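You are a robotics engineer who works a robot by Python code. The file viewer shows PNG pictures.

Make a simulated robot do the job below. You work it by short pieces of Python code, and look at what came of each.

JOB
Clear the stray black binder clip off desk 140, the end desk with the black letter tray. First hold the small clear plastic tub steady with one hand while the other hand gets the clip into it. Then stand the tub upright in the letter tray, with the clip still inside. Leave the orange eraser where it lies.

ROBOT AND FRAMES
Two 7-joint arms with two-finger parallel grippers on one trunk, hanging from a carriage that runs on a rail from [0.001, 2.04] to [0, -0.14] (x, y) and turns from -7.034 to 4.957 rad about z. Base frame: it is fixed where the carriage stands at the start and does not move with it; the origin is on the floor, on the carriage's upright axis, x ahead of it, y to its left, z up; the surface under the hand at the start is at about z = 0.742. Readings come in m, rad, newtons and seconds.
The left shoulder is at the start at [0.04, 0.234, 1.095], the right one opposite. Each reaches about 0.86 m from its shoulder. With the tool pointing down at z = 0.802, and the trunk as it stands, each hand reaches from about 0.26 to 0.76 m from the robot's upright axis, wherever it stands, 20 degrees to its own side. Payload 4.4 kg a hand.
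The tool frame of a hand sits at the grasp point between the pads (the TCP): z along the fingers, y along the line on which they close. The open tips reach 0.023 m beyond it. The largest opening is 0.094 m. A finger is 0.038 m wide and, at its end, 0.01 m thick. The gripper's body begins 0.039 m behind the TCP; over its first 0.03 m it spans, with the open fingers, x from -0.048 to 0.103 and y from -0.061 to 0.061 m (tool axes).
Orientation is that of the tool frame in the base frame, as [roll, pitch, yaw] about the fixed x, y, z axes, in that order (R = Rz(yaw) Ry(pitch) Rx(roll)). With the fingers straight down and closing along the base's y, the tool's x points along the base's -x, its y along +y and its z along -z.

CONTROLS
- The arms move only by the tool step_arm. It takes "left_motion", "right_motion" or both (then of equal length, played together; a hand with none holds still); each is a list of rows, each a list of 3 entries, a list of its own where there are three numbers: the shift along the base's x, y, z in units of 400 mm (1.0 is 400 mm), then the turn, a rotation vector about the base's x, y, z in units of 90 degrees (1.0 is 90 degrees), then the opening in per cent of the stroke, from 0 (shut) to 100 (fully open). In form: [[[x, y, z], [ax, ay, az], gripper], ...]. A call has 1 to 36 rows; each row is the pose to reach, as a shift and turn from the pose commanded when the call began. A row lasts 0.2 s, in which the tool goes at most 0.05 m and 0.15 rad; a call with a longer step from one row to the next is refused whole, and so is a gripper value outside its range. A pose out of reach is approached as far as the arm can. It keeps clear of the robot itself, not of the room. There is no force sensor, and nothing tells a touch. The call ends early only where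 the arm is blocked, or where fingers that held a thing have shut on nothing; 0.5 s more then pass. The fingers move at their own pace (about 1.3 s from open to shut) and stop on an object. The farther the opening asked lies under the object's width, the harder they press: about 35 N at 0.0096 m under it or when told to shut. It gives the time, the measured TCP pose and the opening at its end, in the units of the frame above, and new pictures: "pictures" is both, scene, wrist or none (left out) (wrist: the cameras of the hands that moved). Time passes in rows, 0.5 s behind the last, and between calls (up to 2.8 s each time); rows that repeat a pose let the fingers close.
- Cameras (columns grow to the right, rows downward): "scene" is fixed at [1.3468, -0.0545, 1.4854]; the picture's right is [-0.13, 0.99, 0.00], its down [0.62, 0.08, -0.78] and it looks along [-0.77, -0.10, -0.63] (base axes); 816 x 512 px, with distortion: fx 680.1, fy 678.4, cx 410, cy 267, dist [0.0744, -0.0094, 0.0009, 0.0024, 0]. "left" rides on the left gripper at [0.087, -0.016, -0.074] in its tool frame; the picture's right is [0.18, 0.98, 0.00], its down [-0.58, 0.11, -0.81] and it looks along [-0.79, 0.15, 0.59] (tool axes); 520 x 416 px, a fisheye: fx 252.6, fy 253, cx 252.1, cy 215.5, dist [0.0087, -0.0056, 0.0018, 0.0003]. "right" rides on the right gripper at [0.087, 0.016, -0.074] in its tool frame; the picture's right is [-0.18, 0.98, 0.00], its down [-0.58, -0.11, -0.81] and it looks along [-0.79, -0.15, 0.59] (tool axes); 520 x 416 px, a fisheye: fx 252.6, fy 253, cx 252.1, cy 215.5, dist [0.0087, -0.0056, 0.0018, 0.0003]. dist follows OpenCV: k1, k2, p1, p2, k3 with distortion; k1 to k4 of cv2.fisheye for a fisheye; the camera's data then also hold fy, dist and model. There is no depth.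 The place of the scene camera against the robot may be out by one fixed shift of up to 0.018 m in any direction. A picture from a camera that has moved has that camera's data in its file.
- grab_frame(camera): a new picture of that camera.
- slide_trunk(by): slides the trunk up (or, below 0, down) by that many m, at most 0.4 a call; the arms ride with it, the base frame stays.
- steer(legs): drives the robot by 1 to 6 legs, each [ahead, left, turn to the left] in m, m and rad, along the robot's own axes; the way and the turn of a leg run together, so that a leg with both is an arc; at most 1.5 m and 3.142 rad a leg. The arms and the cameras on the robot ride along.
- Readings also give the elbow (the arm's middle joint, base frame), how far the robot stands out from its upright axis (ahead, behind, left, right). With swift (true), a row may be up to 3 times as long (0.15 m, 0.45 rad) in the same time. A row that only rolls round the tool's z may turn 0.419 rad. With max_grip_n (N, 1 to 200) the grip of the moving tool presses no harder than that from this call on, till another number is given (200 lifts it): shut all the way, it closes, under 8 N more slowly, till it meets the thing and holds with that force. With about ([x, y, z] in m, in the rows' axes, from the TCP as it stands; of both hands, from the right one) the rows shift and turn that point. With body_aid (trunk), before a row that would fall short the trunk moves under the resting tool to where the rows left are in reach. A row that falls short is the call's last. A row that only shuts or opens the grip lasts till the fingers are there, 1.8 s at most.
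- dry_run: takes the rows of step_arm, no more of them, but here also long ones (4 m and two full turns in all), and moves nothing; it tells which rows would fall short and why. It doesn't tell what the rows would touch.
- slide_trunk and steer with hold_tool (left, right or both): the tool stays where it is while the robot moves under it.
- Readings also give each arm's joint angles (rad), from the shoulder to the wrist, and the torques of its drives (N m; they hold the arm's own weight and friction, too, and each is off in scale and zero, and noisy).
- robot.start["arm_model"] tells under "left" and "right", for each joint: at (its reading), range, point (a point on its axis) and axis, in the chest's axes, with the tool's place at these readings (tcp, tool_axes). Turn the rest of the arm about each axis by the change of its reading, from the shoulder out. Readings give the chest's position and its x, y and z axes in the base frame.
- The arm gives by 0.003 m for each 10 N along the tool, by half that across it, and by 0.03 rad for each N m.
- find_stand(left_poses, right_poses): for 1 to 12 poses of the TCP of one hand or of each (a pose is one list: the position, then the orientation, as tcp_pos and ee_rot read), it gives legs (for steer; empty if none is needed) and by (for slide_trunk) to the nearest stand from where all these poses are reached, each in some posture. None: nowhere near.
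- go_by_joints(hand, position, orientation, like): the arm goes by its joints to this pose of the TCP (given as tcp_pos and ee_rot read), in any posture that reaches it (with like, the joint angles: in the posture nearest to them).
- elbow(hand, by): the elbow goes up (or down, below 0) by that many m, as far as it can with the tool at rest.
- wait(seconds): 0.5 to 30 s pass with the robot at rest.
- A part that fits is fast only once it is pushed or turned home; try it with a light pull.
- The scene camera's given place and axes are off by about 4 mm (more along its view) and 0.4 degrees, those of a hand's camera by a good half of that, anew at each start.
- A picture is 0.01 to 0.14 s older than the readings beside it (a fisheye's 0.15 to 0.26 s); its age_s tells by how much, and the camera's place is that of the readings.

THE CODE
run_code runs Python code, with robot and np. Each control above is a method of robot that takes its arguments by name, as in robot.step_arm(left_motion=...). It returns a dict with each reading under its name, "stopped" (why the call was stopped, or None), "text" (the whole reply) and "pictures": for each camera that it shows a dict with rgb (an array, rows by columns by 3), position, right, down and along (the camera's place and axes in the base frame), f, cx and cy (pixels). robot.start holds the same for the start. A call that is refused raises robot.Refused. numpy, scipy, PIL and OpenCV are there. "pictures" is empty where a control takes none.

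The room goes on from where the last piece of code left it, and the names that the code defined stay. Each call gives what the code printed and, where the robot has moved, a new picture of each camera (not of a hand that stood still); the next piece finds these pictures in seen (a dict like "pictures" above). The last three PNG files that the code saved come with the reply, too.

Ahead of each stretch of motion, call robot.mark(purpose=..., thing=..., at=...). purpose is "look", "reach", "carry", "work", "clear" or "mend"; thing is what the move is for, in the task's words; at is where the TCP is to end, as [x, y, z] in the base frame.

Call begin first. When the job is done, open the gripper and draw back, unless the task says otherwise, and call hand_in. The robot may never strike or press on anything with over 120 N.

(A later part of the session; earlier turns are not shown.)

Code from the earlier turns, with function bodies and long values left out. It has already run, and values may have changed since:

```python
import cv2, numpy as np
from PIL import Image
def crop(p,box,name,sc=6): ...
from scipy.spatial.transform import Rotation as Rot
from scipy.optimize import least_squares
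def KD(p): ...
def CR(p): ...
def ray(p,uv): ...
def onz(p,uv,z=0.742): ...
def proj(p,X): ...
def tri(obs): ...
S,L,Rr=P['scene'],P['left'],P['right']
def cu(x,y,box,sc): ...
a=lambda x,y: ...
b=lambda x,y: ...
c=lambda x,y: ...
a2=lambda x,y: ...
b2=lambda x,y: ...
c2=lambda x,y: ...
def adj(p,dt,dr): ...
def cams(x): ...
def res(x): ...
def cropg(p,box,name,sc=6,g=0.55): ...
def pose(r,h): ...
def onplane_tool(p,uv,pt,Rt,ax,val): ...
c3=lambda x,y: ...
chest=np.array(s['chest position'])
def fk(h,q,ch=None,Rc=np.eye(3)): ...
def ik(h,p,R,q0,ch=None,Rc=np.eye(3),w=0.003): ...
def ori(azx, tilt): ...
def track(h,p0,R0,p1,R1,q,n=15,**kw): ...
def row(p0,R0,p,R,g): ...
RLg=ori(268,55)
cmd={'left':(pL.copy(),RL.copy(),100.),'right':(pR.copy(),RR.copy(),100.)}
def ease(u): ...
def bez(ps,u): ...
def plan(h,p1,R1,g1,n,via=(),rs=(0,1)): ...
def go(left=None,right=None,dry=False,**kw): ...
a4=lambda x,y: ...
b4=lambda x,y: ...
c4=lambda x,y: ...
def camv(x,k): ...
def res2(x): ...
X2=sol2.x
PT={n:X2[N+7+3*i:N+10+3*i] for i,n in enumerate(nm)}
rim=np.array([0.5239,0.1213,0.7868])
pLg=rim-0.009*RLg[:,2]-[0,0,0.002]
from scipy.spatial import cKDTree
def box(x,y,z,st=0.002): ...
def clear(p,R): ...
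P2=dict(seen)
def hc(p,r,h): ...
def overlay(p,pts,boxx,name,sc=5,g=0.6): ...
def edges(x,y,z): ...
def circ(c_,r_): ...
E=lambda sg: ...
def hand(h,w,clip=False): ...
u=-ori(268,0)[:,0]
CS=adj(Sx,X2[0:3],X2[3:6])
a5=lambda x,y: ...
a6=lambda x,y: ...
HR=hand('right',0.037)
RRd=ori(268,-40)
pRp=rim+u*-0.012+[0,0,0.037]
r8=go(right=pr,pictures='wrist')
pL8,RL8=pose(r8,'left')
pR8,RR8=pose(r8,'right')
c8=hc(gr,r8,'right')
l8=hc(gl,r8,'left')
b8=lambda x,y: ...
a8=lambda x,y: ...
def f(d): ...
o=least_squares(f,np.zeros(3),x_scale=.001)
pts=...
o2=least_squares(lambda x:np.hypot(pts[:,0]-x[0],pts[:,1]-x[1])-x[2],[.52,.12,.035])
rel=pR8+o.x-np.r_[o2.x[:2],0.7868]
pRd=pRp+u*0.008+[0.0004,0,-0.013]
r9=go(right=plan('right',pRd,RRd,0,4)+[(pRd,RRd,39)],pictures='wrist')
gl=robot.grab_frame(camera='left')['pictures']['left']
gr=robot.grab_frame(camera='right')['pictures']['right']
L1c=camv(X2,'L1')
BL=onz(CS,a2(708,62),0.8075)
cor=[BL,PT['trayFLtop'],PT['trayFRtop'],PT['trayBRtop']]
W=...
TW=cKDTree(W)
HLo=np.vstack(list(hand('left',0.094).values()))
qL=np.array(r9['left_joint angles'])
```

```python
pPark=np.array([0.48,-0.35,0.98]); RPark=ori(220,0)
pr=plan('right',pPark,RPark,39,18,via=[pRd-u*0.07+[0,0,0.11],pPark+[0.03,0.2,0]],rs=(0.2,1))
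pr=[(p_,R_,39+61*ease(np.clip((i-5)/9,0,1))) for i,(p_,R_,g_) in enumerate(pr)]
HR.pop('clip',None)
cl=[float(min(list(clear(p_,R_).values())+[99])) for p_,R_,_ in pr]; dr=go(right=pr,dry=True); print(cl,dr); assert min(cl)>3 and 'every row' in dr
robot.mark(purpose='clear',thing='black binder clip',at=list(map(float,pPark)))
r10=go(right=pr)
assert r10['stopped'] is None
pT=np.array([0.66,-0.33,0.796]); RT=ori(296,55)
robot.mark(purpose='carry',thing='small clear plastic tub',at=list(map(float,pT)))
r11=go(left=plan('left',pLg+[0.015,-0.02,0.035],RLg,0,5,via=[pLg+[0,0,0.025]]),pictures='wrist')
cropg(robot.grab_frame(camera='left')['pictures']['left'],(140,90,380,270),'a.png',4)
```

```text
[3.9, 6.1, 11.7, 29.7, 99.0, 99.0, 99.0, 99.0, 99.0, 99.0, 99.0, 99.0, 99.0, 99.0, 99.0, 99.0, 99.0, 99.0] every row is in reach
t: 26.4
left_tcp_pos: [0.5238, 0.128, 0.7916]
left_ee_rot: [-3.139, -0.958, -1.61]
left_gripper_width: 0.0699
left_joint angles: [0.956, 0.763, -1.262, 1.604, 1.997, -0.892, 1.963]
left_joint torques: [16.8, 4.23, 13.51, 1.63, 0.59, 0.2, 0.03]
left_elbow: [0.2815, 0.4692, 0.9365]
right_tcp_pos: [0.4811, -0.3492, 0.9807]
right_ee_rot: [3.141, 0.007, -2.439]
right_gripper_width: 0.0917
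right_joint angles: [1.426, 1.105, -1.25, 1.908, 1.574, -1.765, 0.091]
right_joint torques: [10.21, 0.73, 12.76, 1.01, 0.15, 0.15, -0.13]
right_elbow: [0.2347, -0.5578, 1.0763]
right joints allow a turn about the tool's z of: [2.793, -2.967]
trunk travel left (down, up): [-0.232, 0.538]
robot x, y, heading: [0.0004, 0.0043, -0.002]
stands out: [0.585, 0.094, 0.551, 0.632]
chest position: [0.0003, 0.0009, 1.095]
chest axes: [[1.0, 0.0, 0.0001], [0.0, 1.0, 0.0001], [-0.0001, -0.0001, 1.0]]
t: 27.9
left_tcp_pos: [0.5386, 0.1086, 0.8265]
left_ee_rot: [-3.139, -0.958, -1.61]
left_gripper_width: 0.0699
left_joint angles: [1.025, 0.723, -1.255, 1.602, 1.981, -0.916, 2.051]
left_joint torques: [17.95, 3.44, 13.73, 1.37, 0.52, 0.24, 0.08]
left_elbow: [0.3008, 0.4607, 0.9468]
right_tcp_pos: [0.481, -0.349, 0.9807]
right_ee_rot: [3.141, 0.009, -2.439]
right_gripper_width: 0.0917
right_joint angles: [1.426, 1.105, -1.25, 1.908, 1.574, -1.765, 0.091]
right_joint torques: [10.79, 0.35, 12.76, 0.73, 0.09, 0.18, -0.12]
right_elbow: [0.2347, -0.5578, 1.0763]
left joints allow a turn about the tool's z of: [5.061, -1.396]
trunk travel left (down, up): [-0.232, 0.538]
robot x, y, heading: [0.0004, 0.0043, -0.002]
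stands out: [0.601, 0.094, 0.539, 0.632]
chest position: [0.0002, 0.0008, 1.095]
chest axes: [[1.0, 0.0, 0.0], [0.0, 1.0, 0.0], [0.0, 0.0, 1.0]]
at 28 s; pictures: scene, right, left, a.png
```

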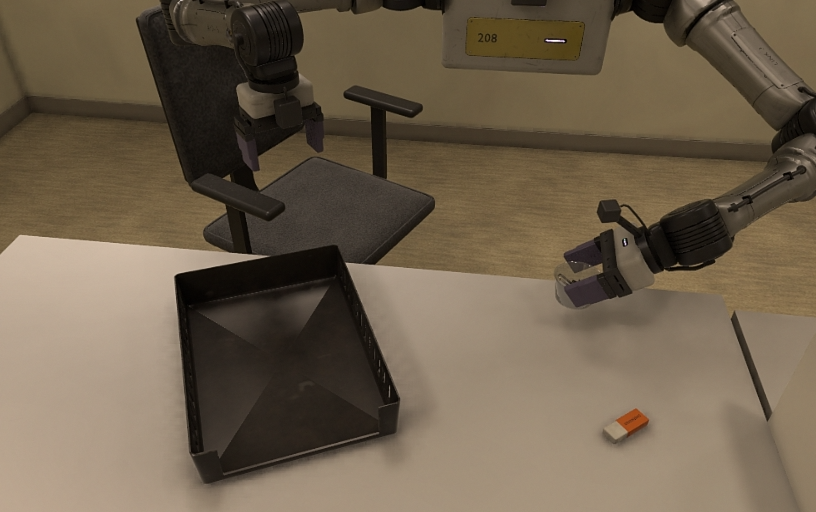

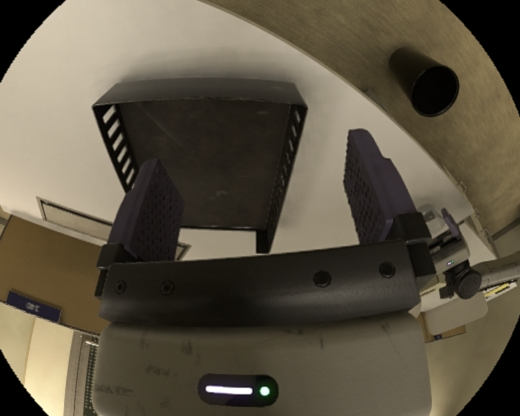

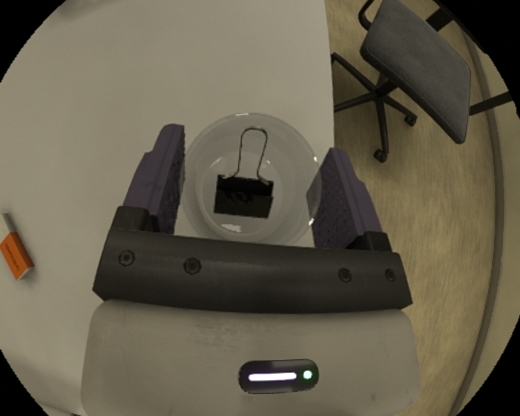

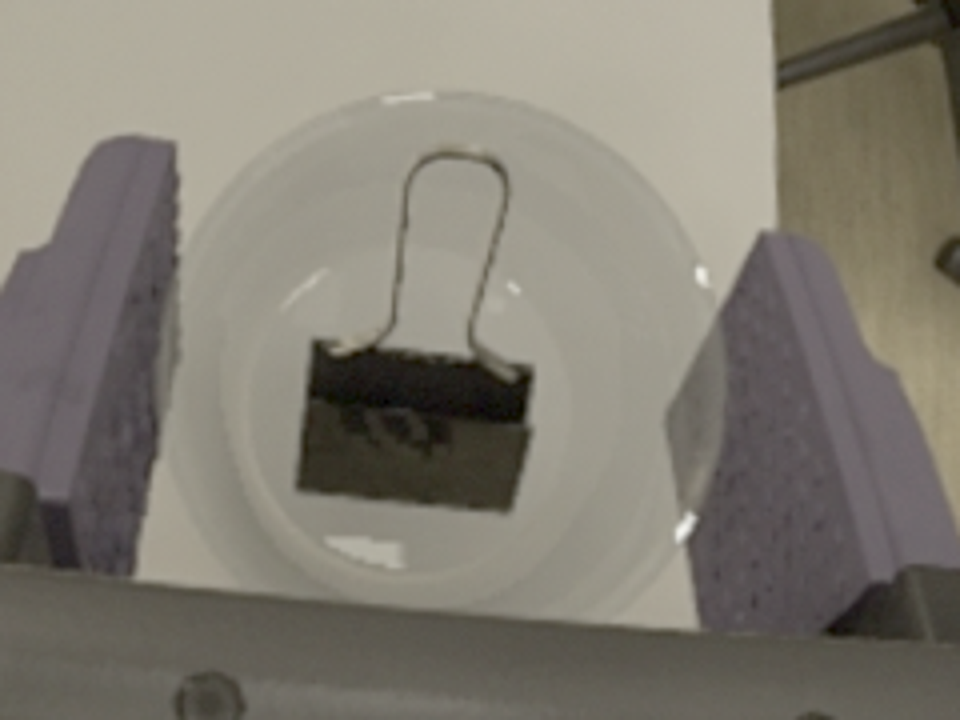

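```python
P11=dict(seen)
r12=robot.steer(legs=[[0,-0.135,0]]); print(r12['text'])
for h in('left','right'):
    p_,R_=pose(r12,h); dR=R_@pose(r11,h)[1].T; cmd[h]=(p_,dR@cmd[h][1],cmd[h][2])
pT=np.array([0.66,-0.33,0.796]); pTp=pT+[0,0,0.03]
p0=cmd['left'][0]
pl=plan('left',pTp,RT,0,18,via=[p0+[0.02,-0.07,0.09],pTp+[-0.01,0.04,0.11]],rs=(0.05,0.85))
tubpts=(np.vstack([circ(rim,.0353),circ([rim[0],rim[1],.7433],.0276)])-pL8)@RL8
HLc=np.vstack(list(hand('left',0.07).values())+[tubpts])
print([round(float(TW.query(HLc@R_.T+p_)[0].min()),3) for p_,R_,_ in pl]); print(go(left=pl+[(pT,RT,0)],dry=True))
print(track('left',p0,cmd['left'][1],pT,RT,np.array(r12['left_joint angles']),ch=np.array(r12['chest position'])))
g=robot.grab_frame(camera='right')['pictures']['right']; G12=g
cropg(P11['right'],(80,60,330,270),'a.png',4,0.45); cropg(P11['right'],(0,270,90,340),'b.png',6)
```

```text
t: 29.6
left_tcp_pos: [0.5389, -0.0255, 0.8257]
left_ee_rot: [-3.137, -0.962, -1.608]
left_gripper_width: 0.0699
left_joint angles: [1.025, 0.721, -1.257, 1.602, 1.979, -0.916, 2.051]
left_joint torques: [17.66, 2.94, 13.63, 1.12, 0.42, 0.23, 0.04]
left_elbow: [0.3001, 0.325, 0.9463]
right_tcp_pos: [0.4821, -0.4829, 0.9805]
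right_ee_rot: [3.141, 0.007, -2.439]
right_gripper_width: 0.0917
right_joint angles: [1.426, 1.105, -1.25, 1.908, 1.574, -1.765, 0.091]
right_joint torques: [10.18, 0.46, 12.04, 1.39, 0.24, 0.2, -0.2]
right_elbow: [0.2349, -0.6888, 1.0776]
trunk travel left (down, up): [-0.232, 0.538]
robot x, y, heading: [0.0015, -0.134, -0.005]
stands out: [0.601, 0.094, 0.538, 0.633]
chest position: [0.0011, -0.1322, 1.0953]
chest axes: [[1.0, 0.0005, 0.0], [-0.0005, 1.0, -0.0008], [0.0, 0.0008, 1.0]]
[0.158, 0.153, 0.146, 0.136, 0.118, 0.095, 0.071, 0.051, 0.045, 0.044, 0.041, 0.05, 0.058, 0.053, 0.048, 0.043, 0.038, 0.037]
every row is in reach
(array([ 1.1663, -0.1373, -1.4361,  0.7506,  1.5515, -0.4896,  2.6621]), np.float64(2.3020928162223996e-05))
at 30 s; pictures: scene, right, left, a.png, b.png
```

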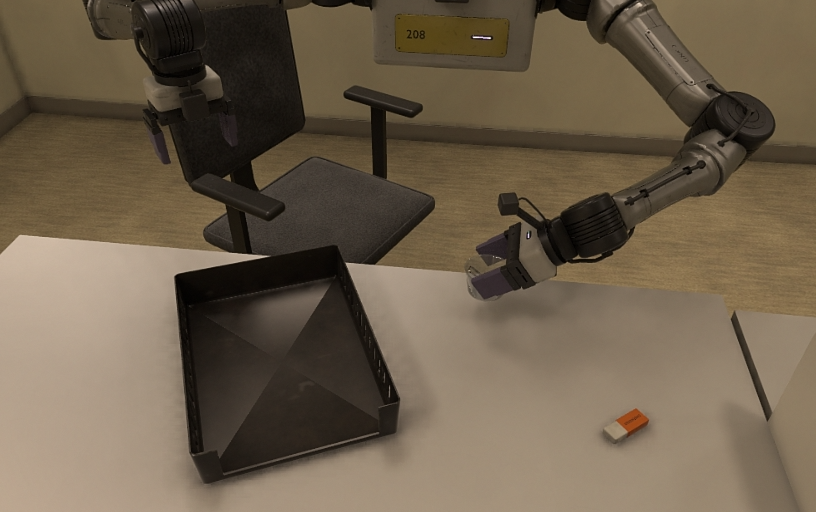

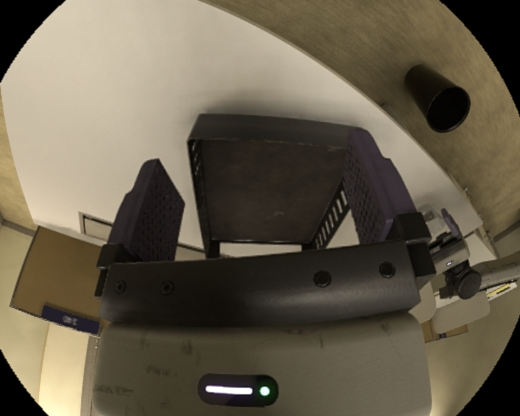

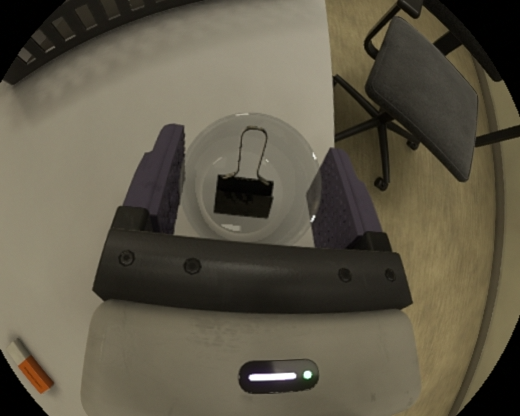

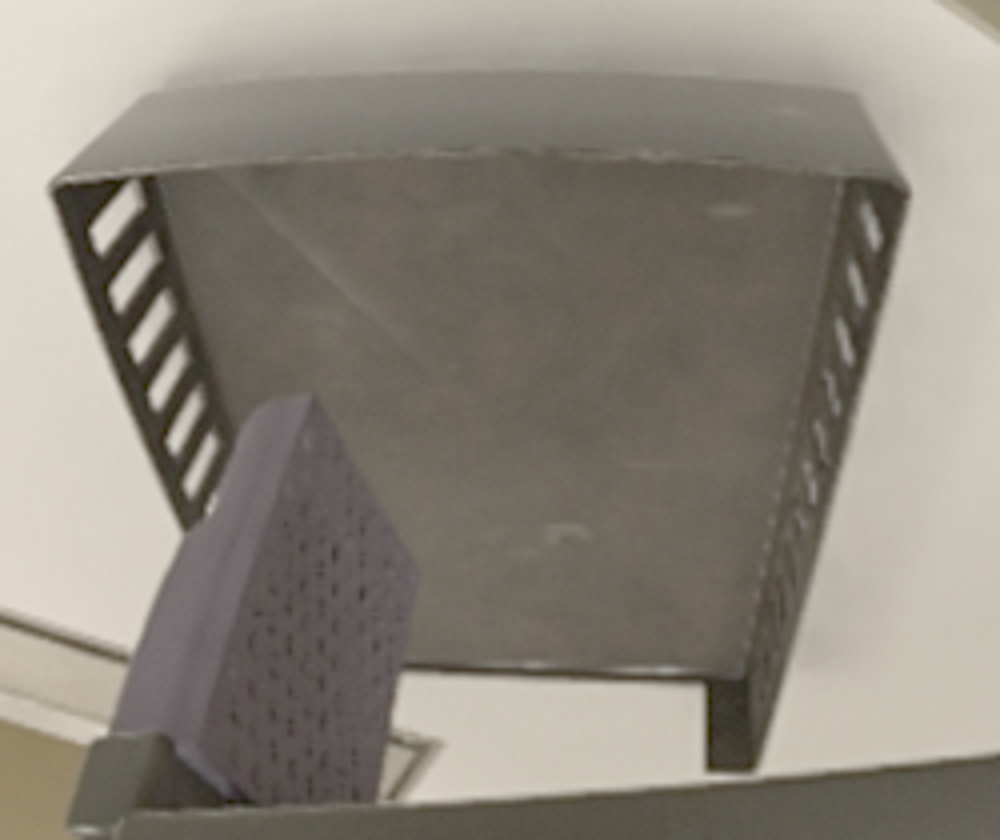

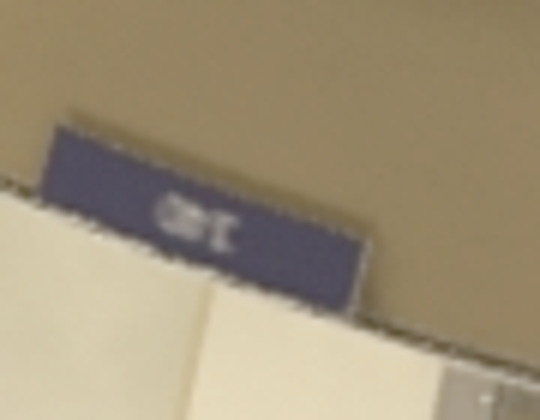

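```python
r13=go(left=pl,pictures='wrist')
def avg(cam,n=5):
    fr=[robot.grab_frame(camera=cam)['pictures'][cam] for _ in range(n)]; q=dict(fr[-1]); q['rgb']=np.mean([f['rgb'] for f in fr],0); return q
G={k:avg(k) for k in('left','right','scene')}
cropg(G['left'],(0,0,520,300),'a.png',3,0.5); cropg(G['right'],(170,100,380,260),'b.png',6,0.5); cropg(G['scene'],(160,200,460,490),'c.png',4,0.5)
```

```text
t: 33.5
left_tcp_pos: [0.6606, -0.3297, 0.8257]
left_ee_rot: [-3.136, -0.956, -1.129]
left_gripper_width: 0.0699
left_joint angles: [1.21, -0.108, -1.428, 0.827, 1.496, -0.532, 2.756]
left_joint torques: [21.98, -2.17, 9.66, 1.41, 0.21, 0.58, 0.08]
left_elbow: [0.3863, 0.0316, 0.9666]
right_tcp_pos: [0.4817, -0.4817, 0.9807]
right_ee_rot: [3.141, 0.009, -2.439]
right_gripper_width: 0.0917
right_joint angles: [1.428, 1.105, -1.25, 1.908, 1.576, -1.766, 0.091]
right_joint torques: [10.7, 0.46, 12.79, 0.76, 0.1, 0.1, -0.21]
right_elbow: [0.2349, -0.6903, 1.0756]
left joints allow a turn about the tool's z of: [5.76, -0.175]
trunk travel left (down, up): [-0.232, 0.538]
robot x, y, heading: [0.0015, -0.1344, -0.005]
stands out: [0.713, 0.094, 0.297, 0.632]
chest position: [0.0, -0.1328, 1.0944]
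chest axes: [[1.0, 0.0007, 0.0], [-0.0007, 1.0, 0.0], [0.0, 0.0, 1.0]]
at 34 s; pictures: scene, left, a.png, b.png, c.png
```

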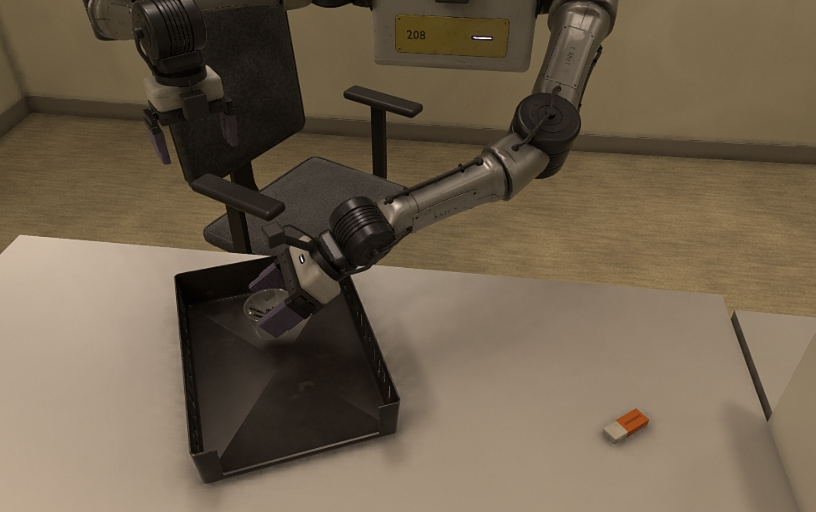

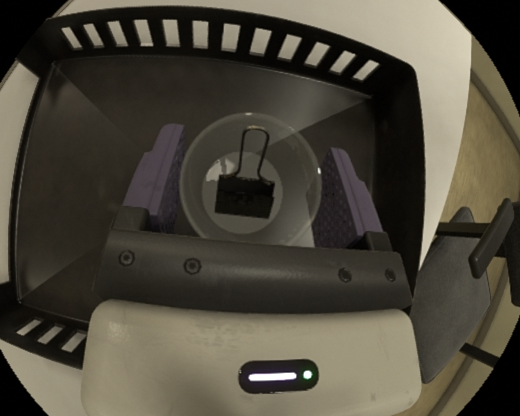

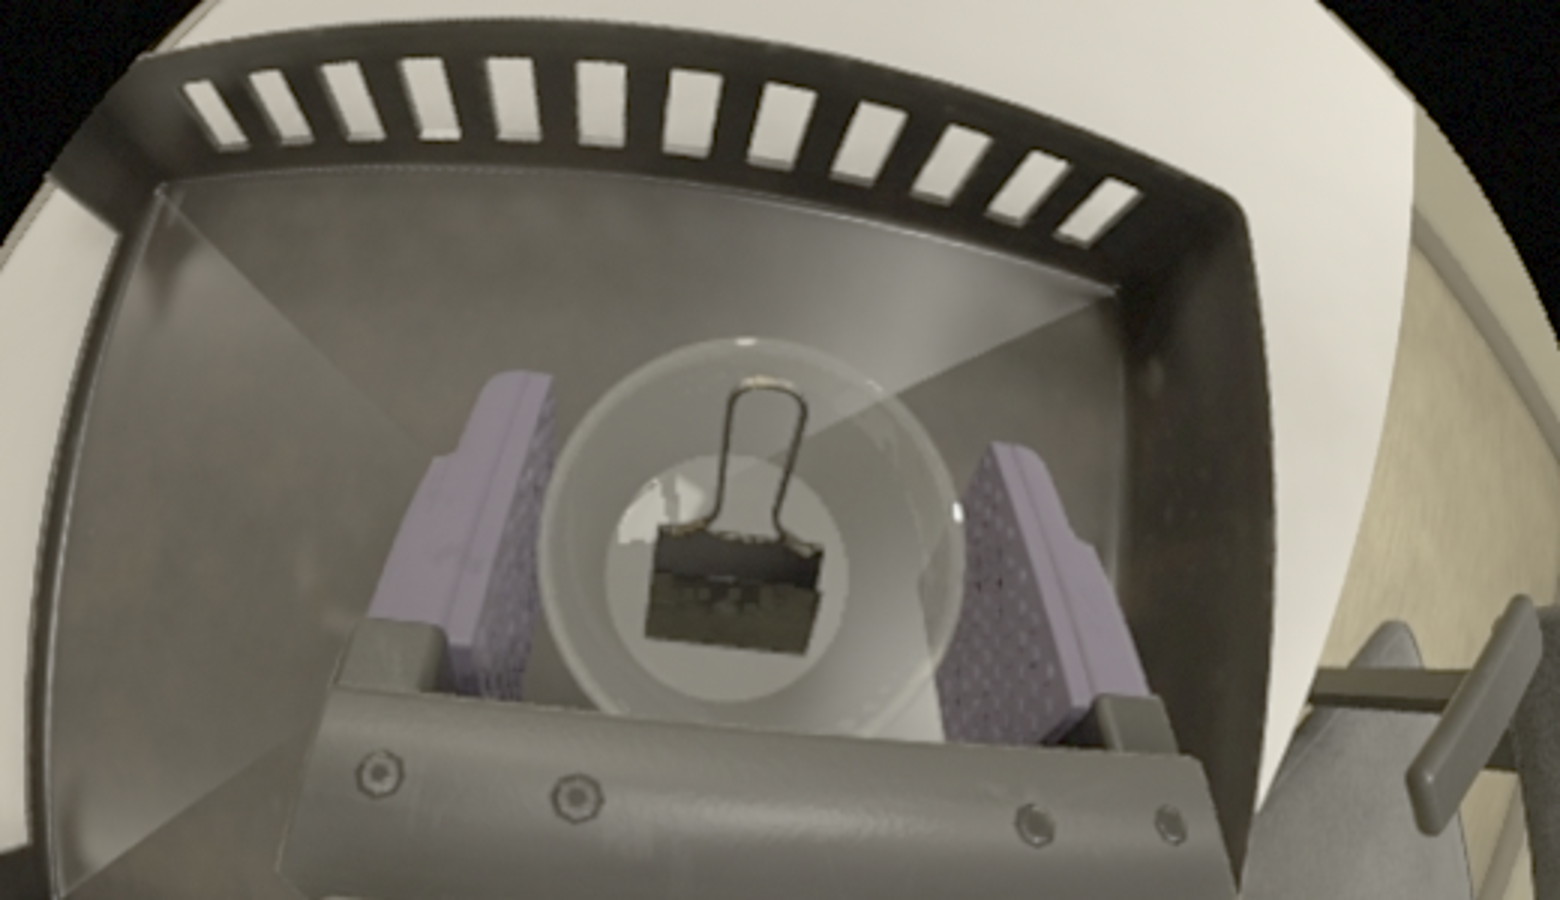

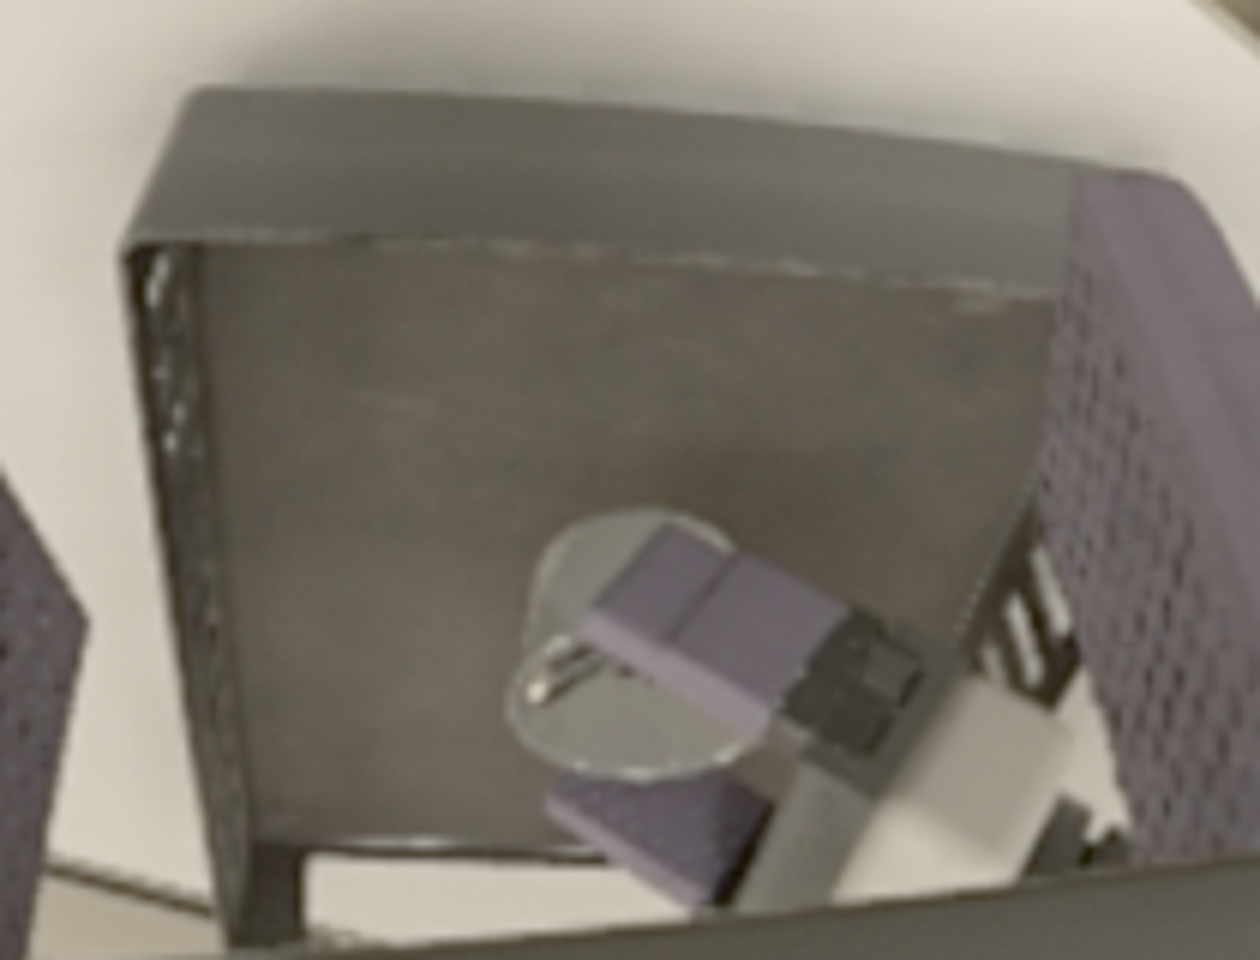

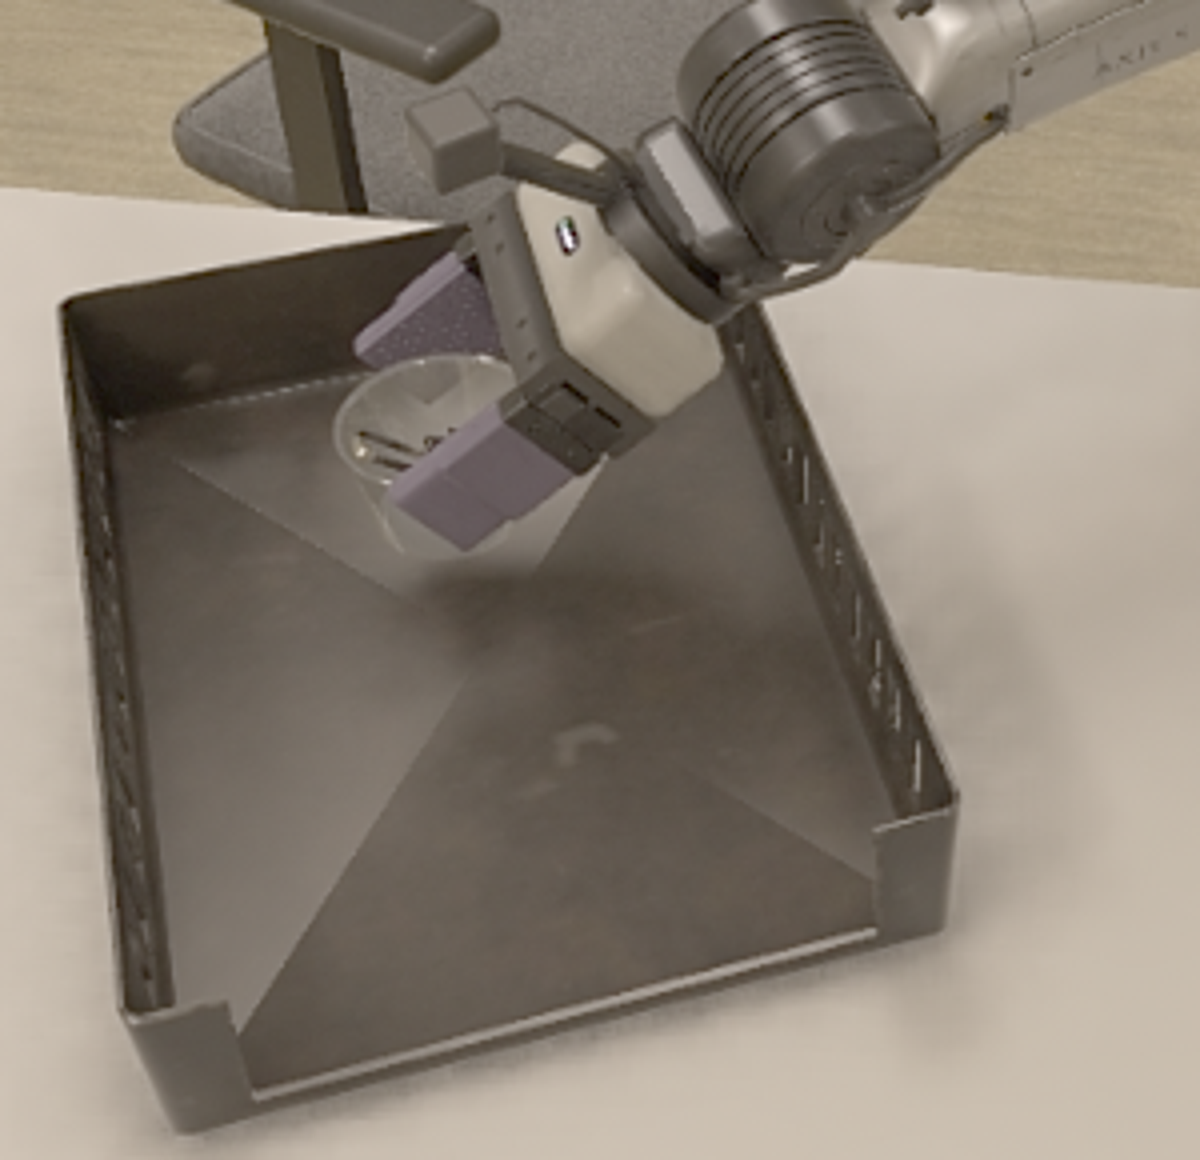

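```python
l13=hc(G['left'],r13,'left'); R0c=camv(X2,'R'); R11=hc(P11['right'],r11,'right'); R13=hc(G['right'],r13,'right')
a13=lambda x,y:cu(x,y,(0,0),3); a11=lambda x,y:cu(x,y,(80,60),4); c13=lambda x,y:cu(x,y,(160,200),4); b13=lambda x,y:cu(x,y,(170,100),6)
print('BR floor',tri([(l13,a13(1116,292)),(CS,a2(112,301)),(R0c,b2(141,377))]))
print('FR floor',tri([(l13,a13(161,188)),(R0c,b2(638,782)),(R13,b13(248,843)),(camv(X2,'L'),c2(163,738))]))
print('mark',tri([(CS,c13(585,735)),(R0c,b2(732,512)),(R11,a11(563,530))]))
print('scratch',tri([(CS,c13(655,626)),(R11,a11(655,466))]))
print('handle tip',tri([(CS,c13(359,450)),(l13,a13(770,379)),(R13,b13(532,690))]),'rim z',r13['left_tcp_pos'][2]-0.0045)
# tub tilt in the grip
pL13,RL13=pose(r13,'left'); ctr=pL13+RL13@(RL8.T@(np.r_[o2.x[:2],0.7868]-pL8)); print(ctr)
overlay(R13,np.vstack([circ(ctr,.035),circ(ctr-[0,0,.0435],.0276)]),(230,160,330,250),'a.png',9)
overlay(l13,np.vstack([circ(ctr,.035),circ(ctr-[0,0,.0435],.0276)]),(140,90,380,270),'b.png',4)
```

```text
BR floor (array([ 0.6048, -0.4903,  0.7496]), [0.003, 0.0015, 0.0017])
FR floor (array([ 0.8981, -0.3532,  0.7494]), [0.0039, 0.0014, 0.0046, 0.0003])
mark (array([ 0.7364, -0.2702,  0.7485]), [0.0015, 0.0001, 0.0014])
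scratch (array([ 0.6809, -0.2554,  0.7477]), [0.0016, 0.0016])
handle tip (array([ 0.6771, -0.3587,  0.8202]), [0.0017, 0.0018, 0.0008]) rim z 0.8212
[ 0.6643 -0.3355  0.8209]
at 34 s; pictures: a.png, b.png
```

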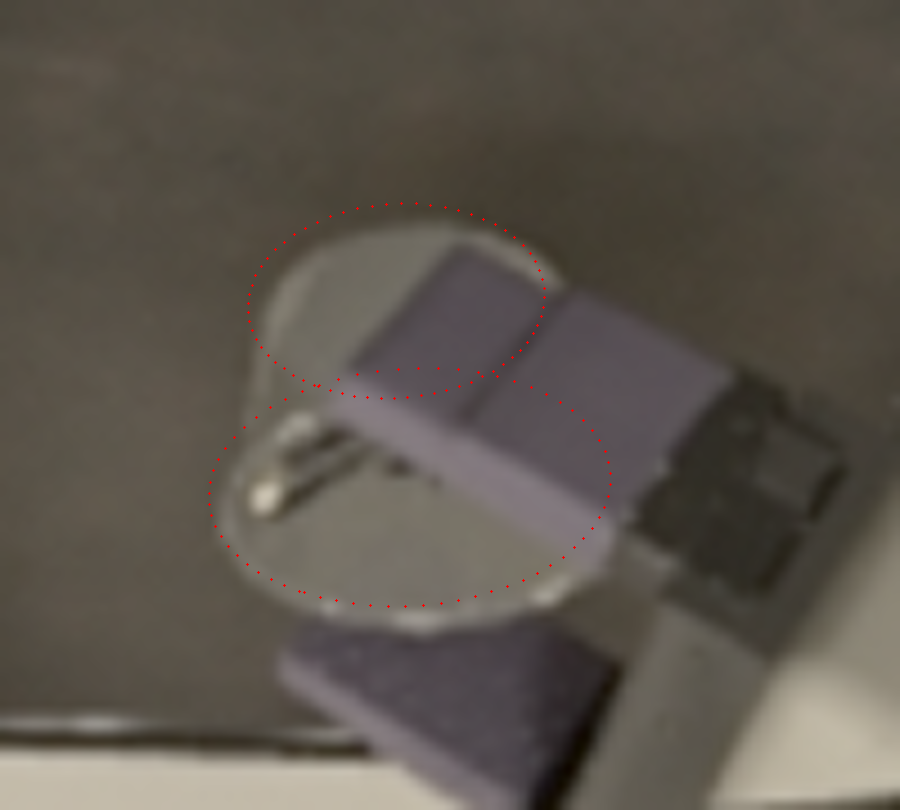

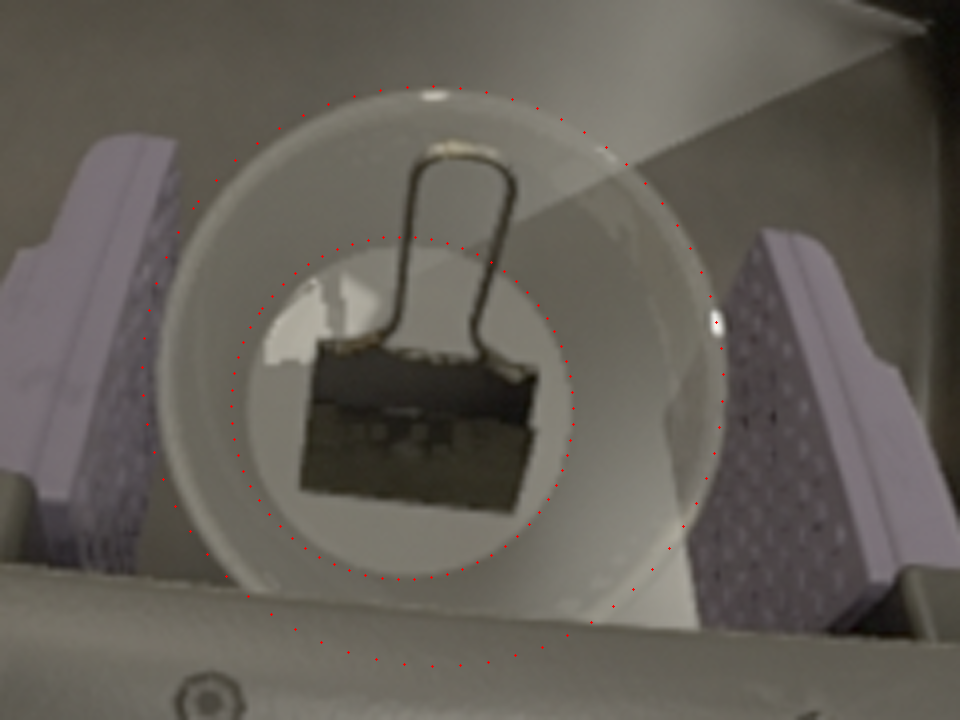

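```python
r14=go(left=plan('left',pT,RT,0,6))
assert r14['stopped'] is None
pEnd=pT+np.array([-0.09,0.19,0.16])
robot.mark(purpose='clear',thing='small clear plastic tub',at=list(map(float,pEnd)))
r15=go(left=[(pT,RT,100)],pictures='wrist')
cropg(avg('left'),(110,80,410,280),'a.png',4,0.5); cropg(avg('scene'),(160,200,460,490),'c.png',3,0.5)
```

```text
t: 35.0
left_tcp_pos: [0.6588, -0.3282, 0.7947]
left_ee_rot: [-3.136, -0.956, -1.129]
left_gripper_width: 0.0699
left_joint angles: [1.154, -0.14, -1.396, 0.745, 1.527, -0.515, 2.639]
left_joint torques: [21.15, -3.33, 9.52, 1.44, 0.23, 0.44, 0.04]
left_elbow: [0.376, 0.0201, 0.9505]
right_tcp_pos: [0.4816, -0.4817, 0.9807]
right_ee_rot: [3.141, 0.009, -2.439]
right_gripper_width: 0.0917
right_joint angles: [1.428, 1.105, -1.25, 1.908, 1.576, -1.766, 0.091]
right_joint torques: [10.62, 0.21, 12.34, 0.89, 0.08, 0.12, -0.13]
right_elbow: [0.2349, -0.6903, 1.0756]
left joints allow a turn about the tool's z of: [5.585, -0.349]
trunk travel left (down, up): [-0.232, 0.538]
robot x, y, heading: [0.0015, -0.1344, -0.005]
stands out: [0.713, 0.094, 0.299, 0.632]
chest position: [-0.0001, -0.1327, 1.0944]
chest axes: [[1.0, 0.0007, -0.0001], [-0.0007, 1.0, 0.0], [0.0001, 0.0, 1.0]]
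t: 35.7
left_tcp_pos: [0.6588, -0.3284, 0.7947]
left_ee_rot: [-3.136, -0.956, -1.129]
left_gripper_width: 0.0941
left_joint angles: [1.154, -0.14, -1.396, 0.747, 1.527, -0.515, 2.641]
left_joint torques: [21.05, -2.94, 9.19, 2.16, 0.26, 0.37, 0.07]
left_elbow: [0.376, 0.0201, 0.9505]
right_tcp_pos: [0.4817, -0.4817, 0.9807]
right_ee_rot: [3.141, 0.009, -2.439]
right_gripper_width: 0.0917
right_joint angles: [1.428, 1.105, -1.25, 1.908, 1.576, -1.766, 0.091]
right_joint torques: [10.59, 0.06, 12.7, 0.68, 0.12, 0.13, -0.13]
right_elbow: [0.2349, -0.6903, 1.0756]
left joints allow a turn about the tool's z of: [5.585, -0.349]
trunk travel left (down, up): [-0.232, 0.538]
robot x, y, heading: [0.0015, -0.1344, -0.005]
stands out: [0.724, 0.094, 0.299, 0.632]
chest position: [0.0, -0.1328, 1.0944]
chest axes: [[1.0, 0.0007, 0.0], [-0.0007, 1.0, 0.0], [0.0, 0.0, 1.0]]
at 36 s; pictures: scene, left, a.png, c.png
```

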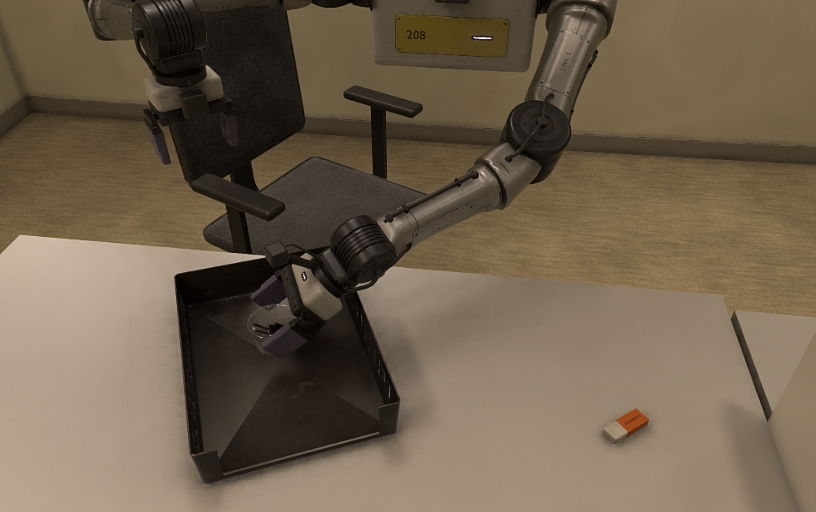

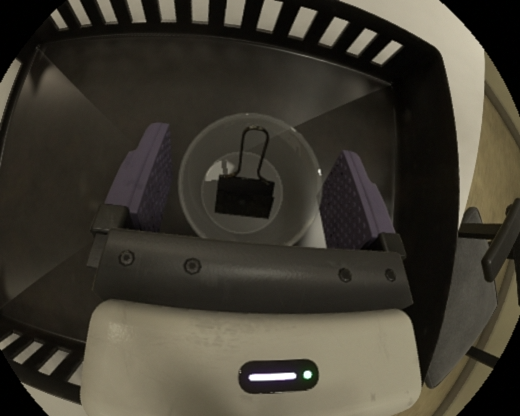

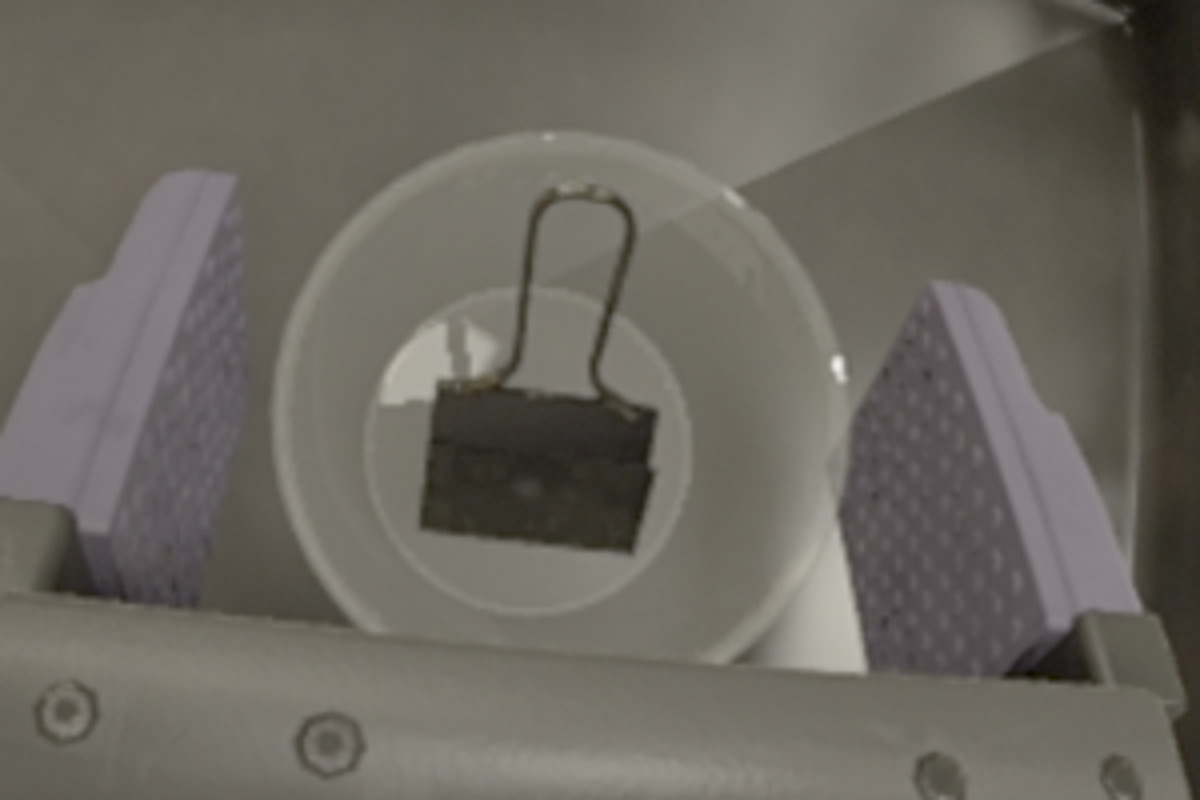

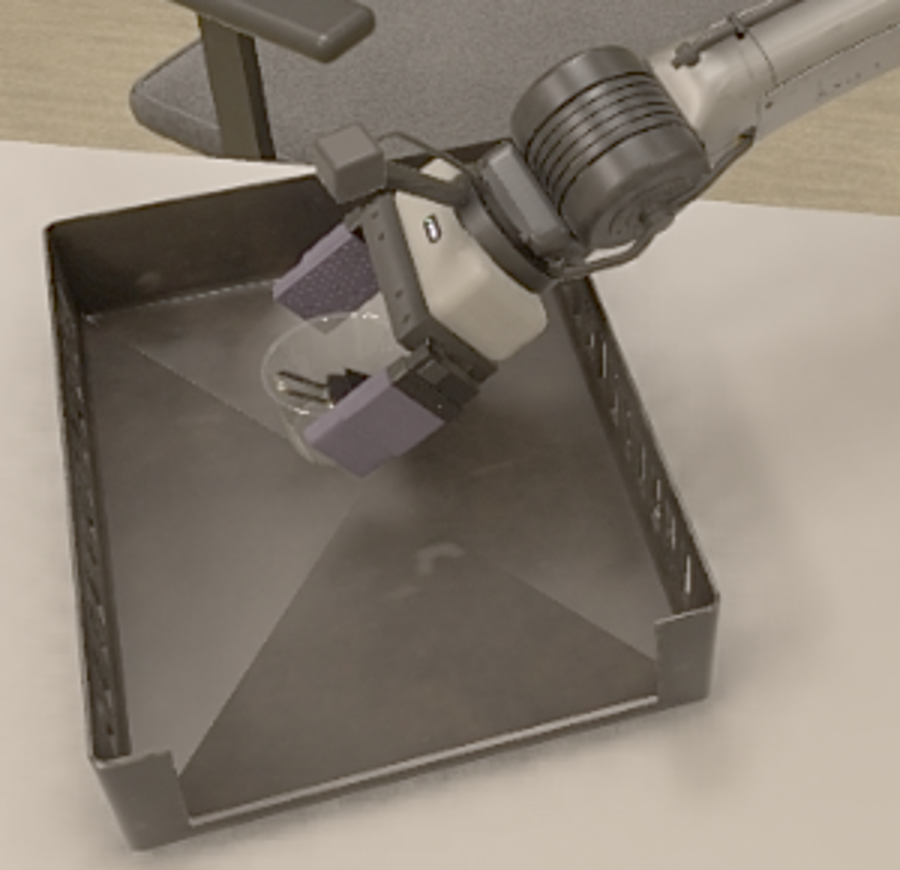

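```python
pl=plan('left',pEnd,ori(288,55),100,11,via=[pT+np.array([-0.015,0.03,0.12])],rs=(0.35,1))
cl=[round(float(TW.query(HLo@R_.T+p_)[0].min()),3) for p_,R_,_ in pl]; dr=go(left=pl,dry=True); print(cl,dr); assert min(cl)>0.012 and 'every row' in dr
r16=go(left=pl)
Sf=avg('scene'); cropg(Sf,(220,280,330,380),'a.png',9,0.5); cropg(avg('right'),(210,130,330,230),'b.png',8,0.5)
d=np.abs(Sf['rgb'].astype(float)-S['rgb']).mean(2); Image.fromarray(np.clip(d*4,0,255).astype(np.uint8)).save('c.png')
```

```text
[0.02, 0.025, 0.036, 0.047, 0.066, 0.083, 0.089, 0.103, 0.12, 0.134, 0.14] every row is in reach
t: 38.3
left_tcp_pos: [0.5689, -0.1399, 0.9545]
left_ee_rot: [3.14, -0.952, -1.26]
left_gripper_width: 0.0941
left_joint angles: [1.112, 0.471, -1.058, 1.726, 1.37, -0.962, 2.936]
left_joint torques: [18.91, 0.79, 14.15, 1.16, 0.19, 0.4, -0.01]
left_elbow: [0.3588, 0.2489, 0.9573]
right_tcp_pos: [0.4816, -0.4817, 0.9807]
right_ee_rot: [3.141, 0.009, -2.439]
right_gripper_width: 0.0917
right_joint angles: [1.426, 1.105, -1.25, 1.908, 1.574, -1.766, 0.091]
right_joint torques: [10.36, 0.22, 12.78, 0.41, 0.05, 0.12, -0.15]
right_elbow: [0.2346, -0.6877, 1.0773]
left joints allow a turn about the tool's z of: [5.934, 0.0]
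trunk travel left (down, up): [-0.232, 0.538]
robot x, y, heading: [0.0015, -0.1344, -0.005]
stands out: [0.632, 0.094, 0.459, 0.632]
chest position: [0.0, -0.1328, 1.0949]
chest axes: [[1.0, 0.0007, 0.0], [-0.0007, 1.0, 0.0], [0.0, 0.0, 1.0]]
at 38 s; pictures: scene, left, a.png, b.png, c.png
```

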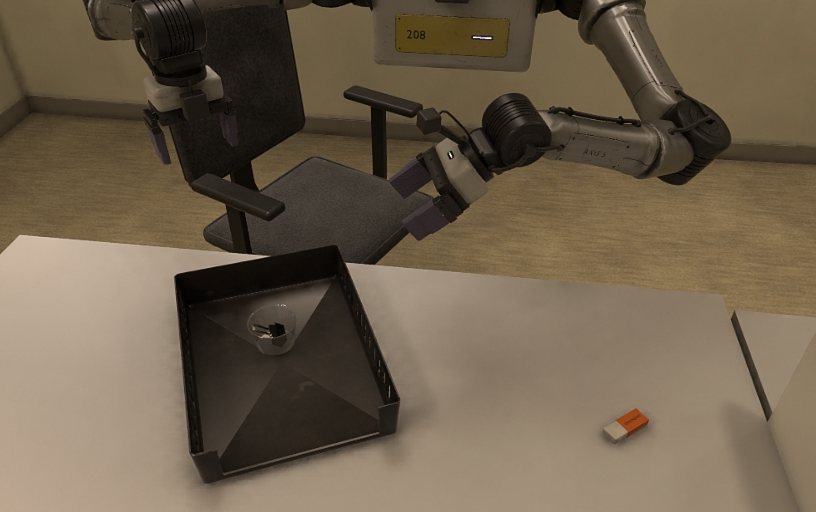

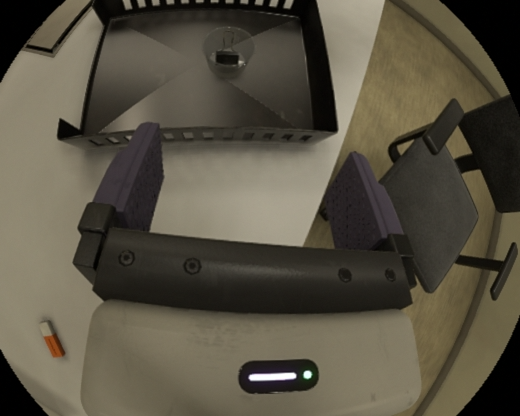

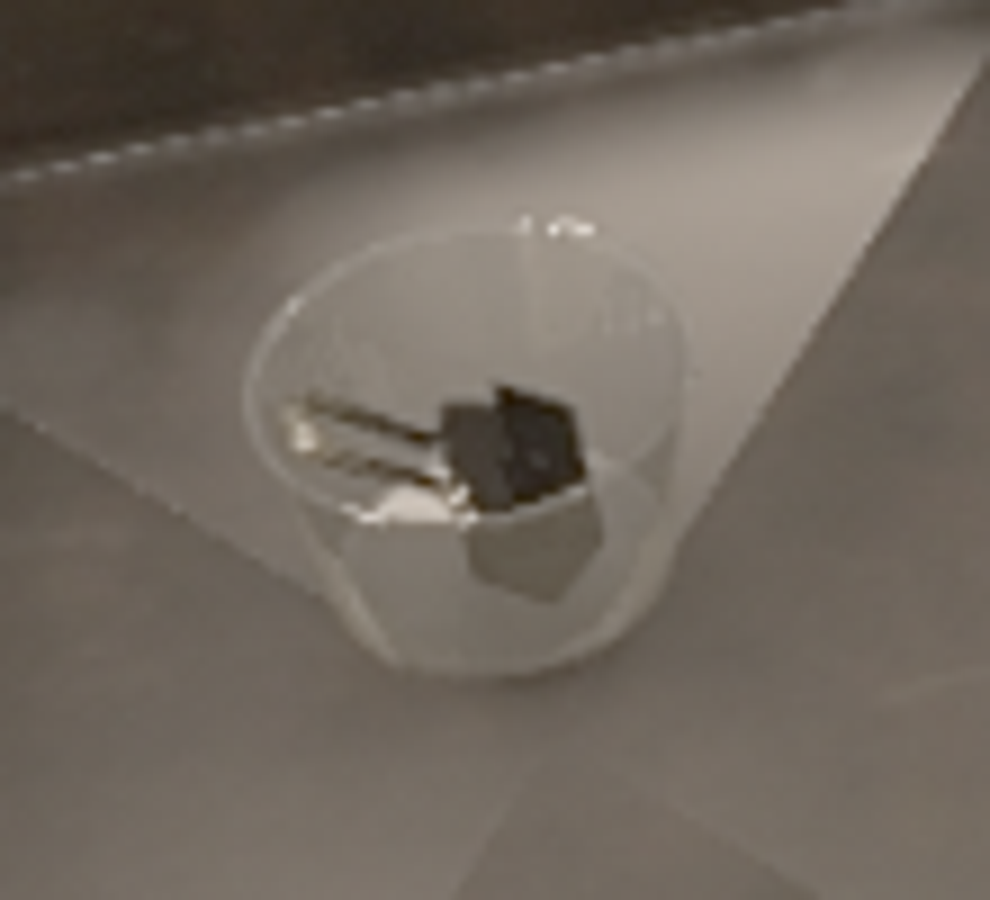

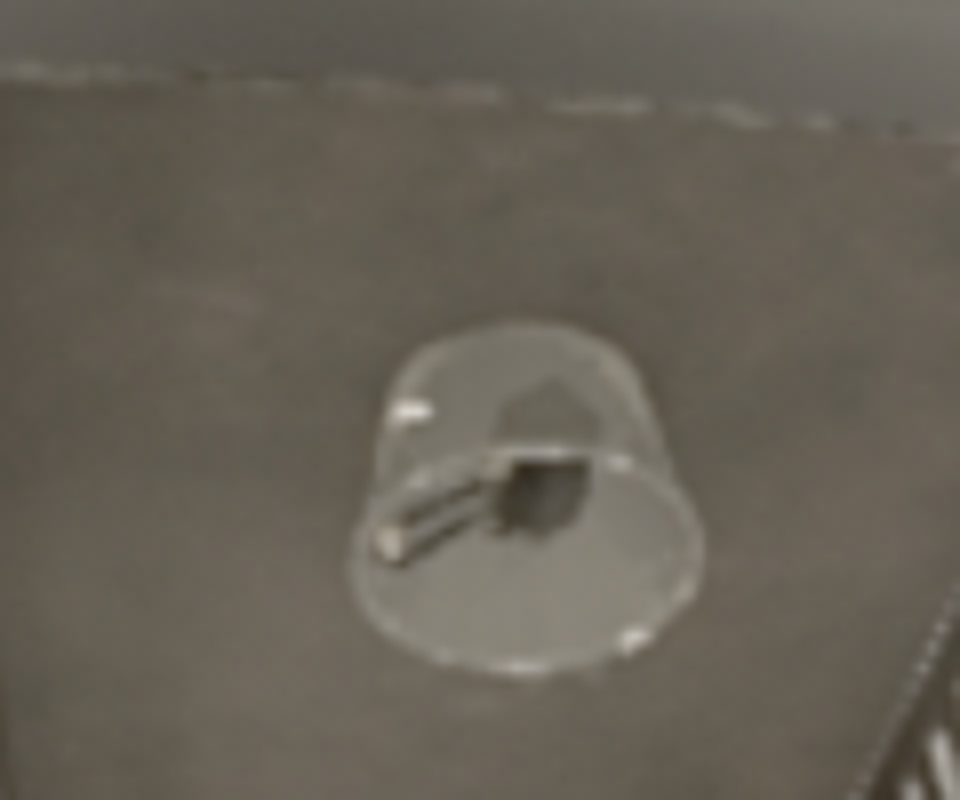

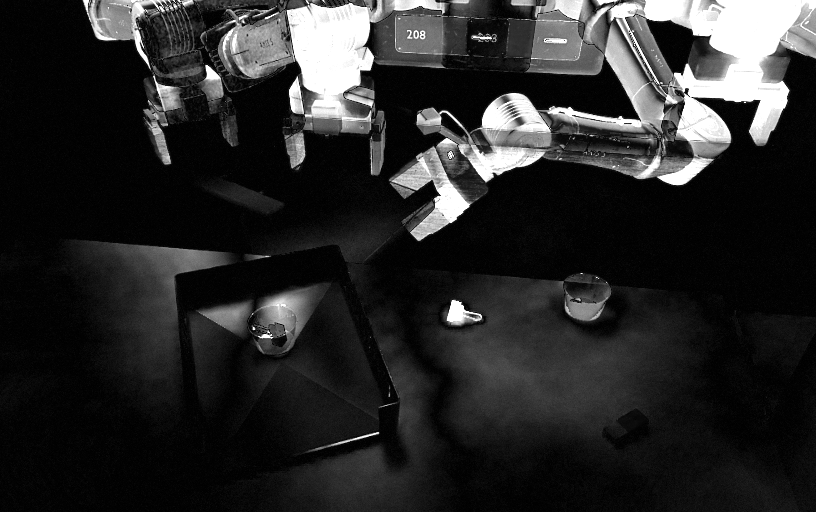

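Request:
hand_in()

```text
Handed in.
```

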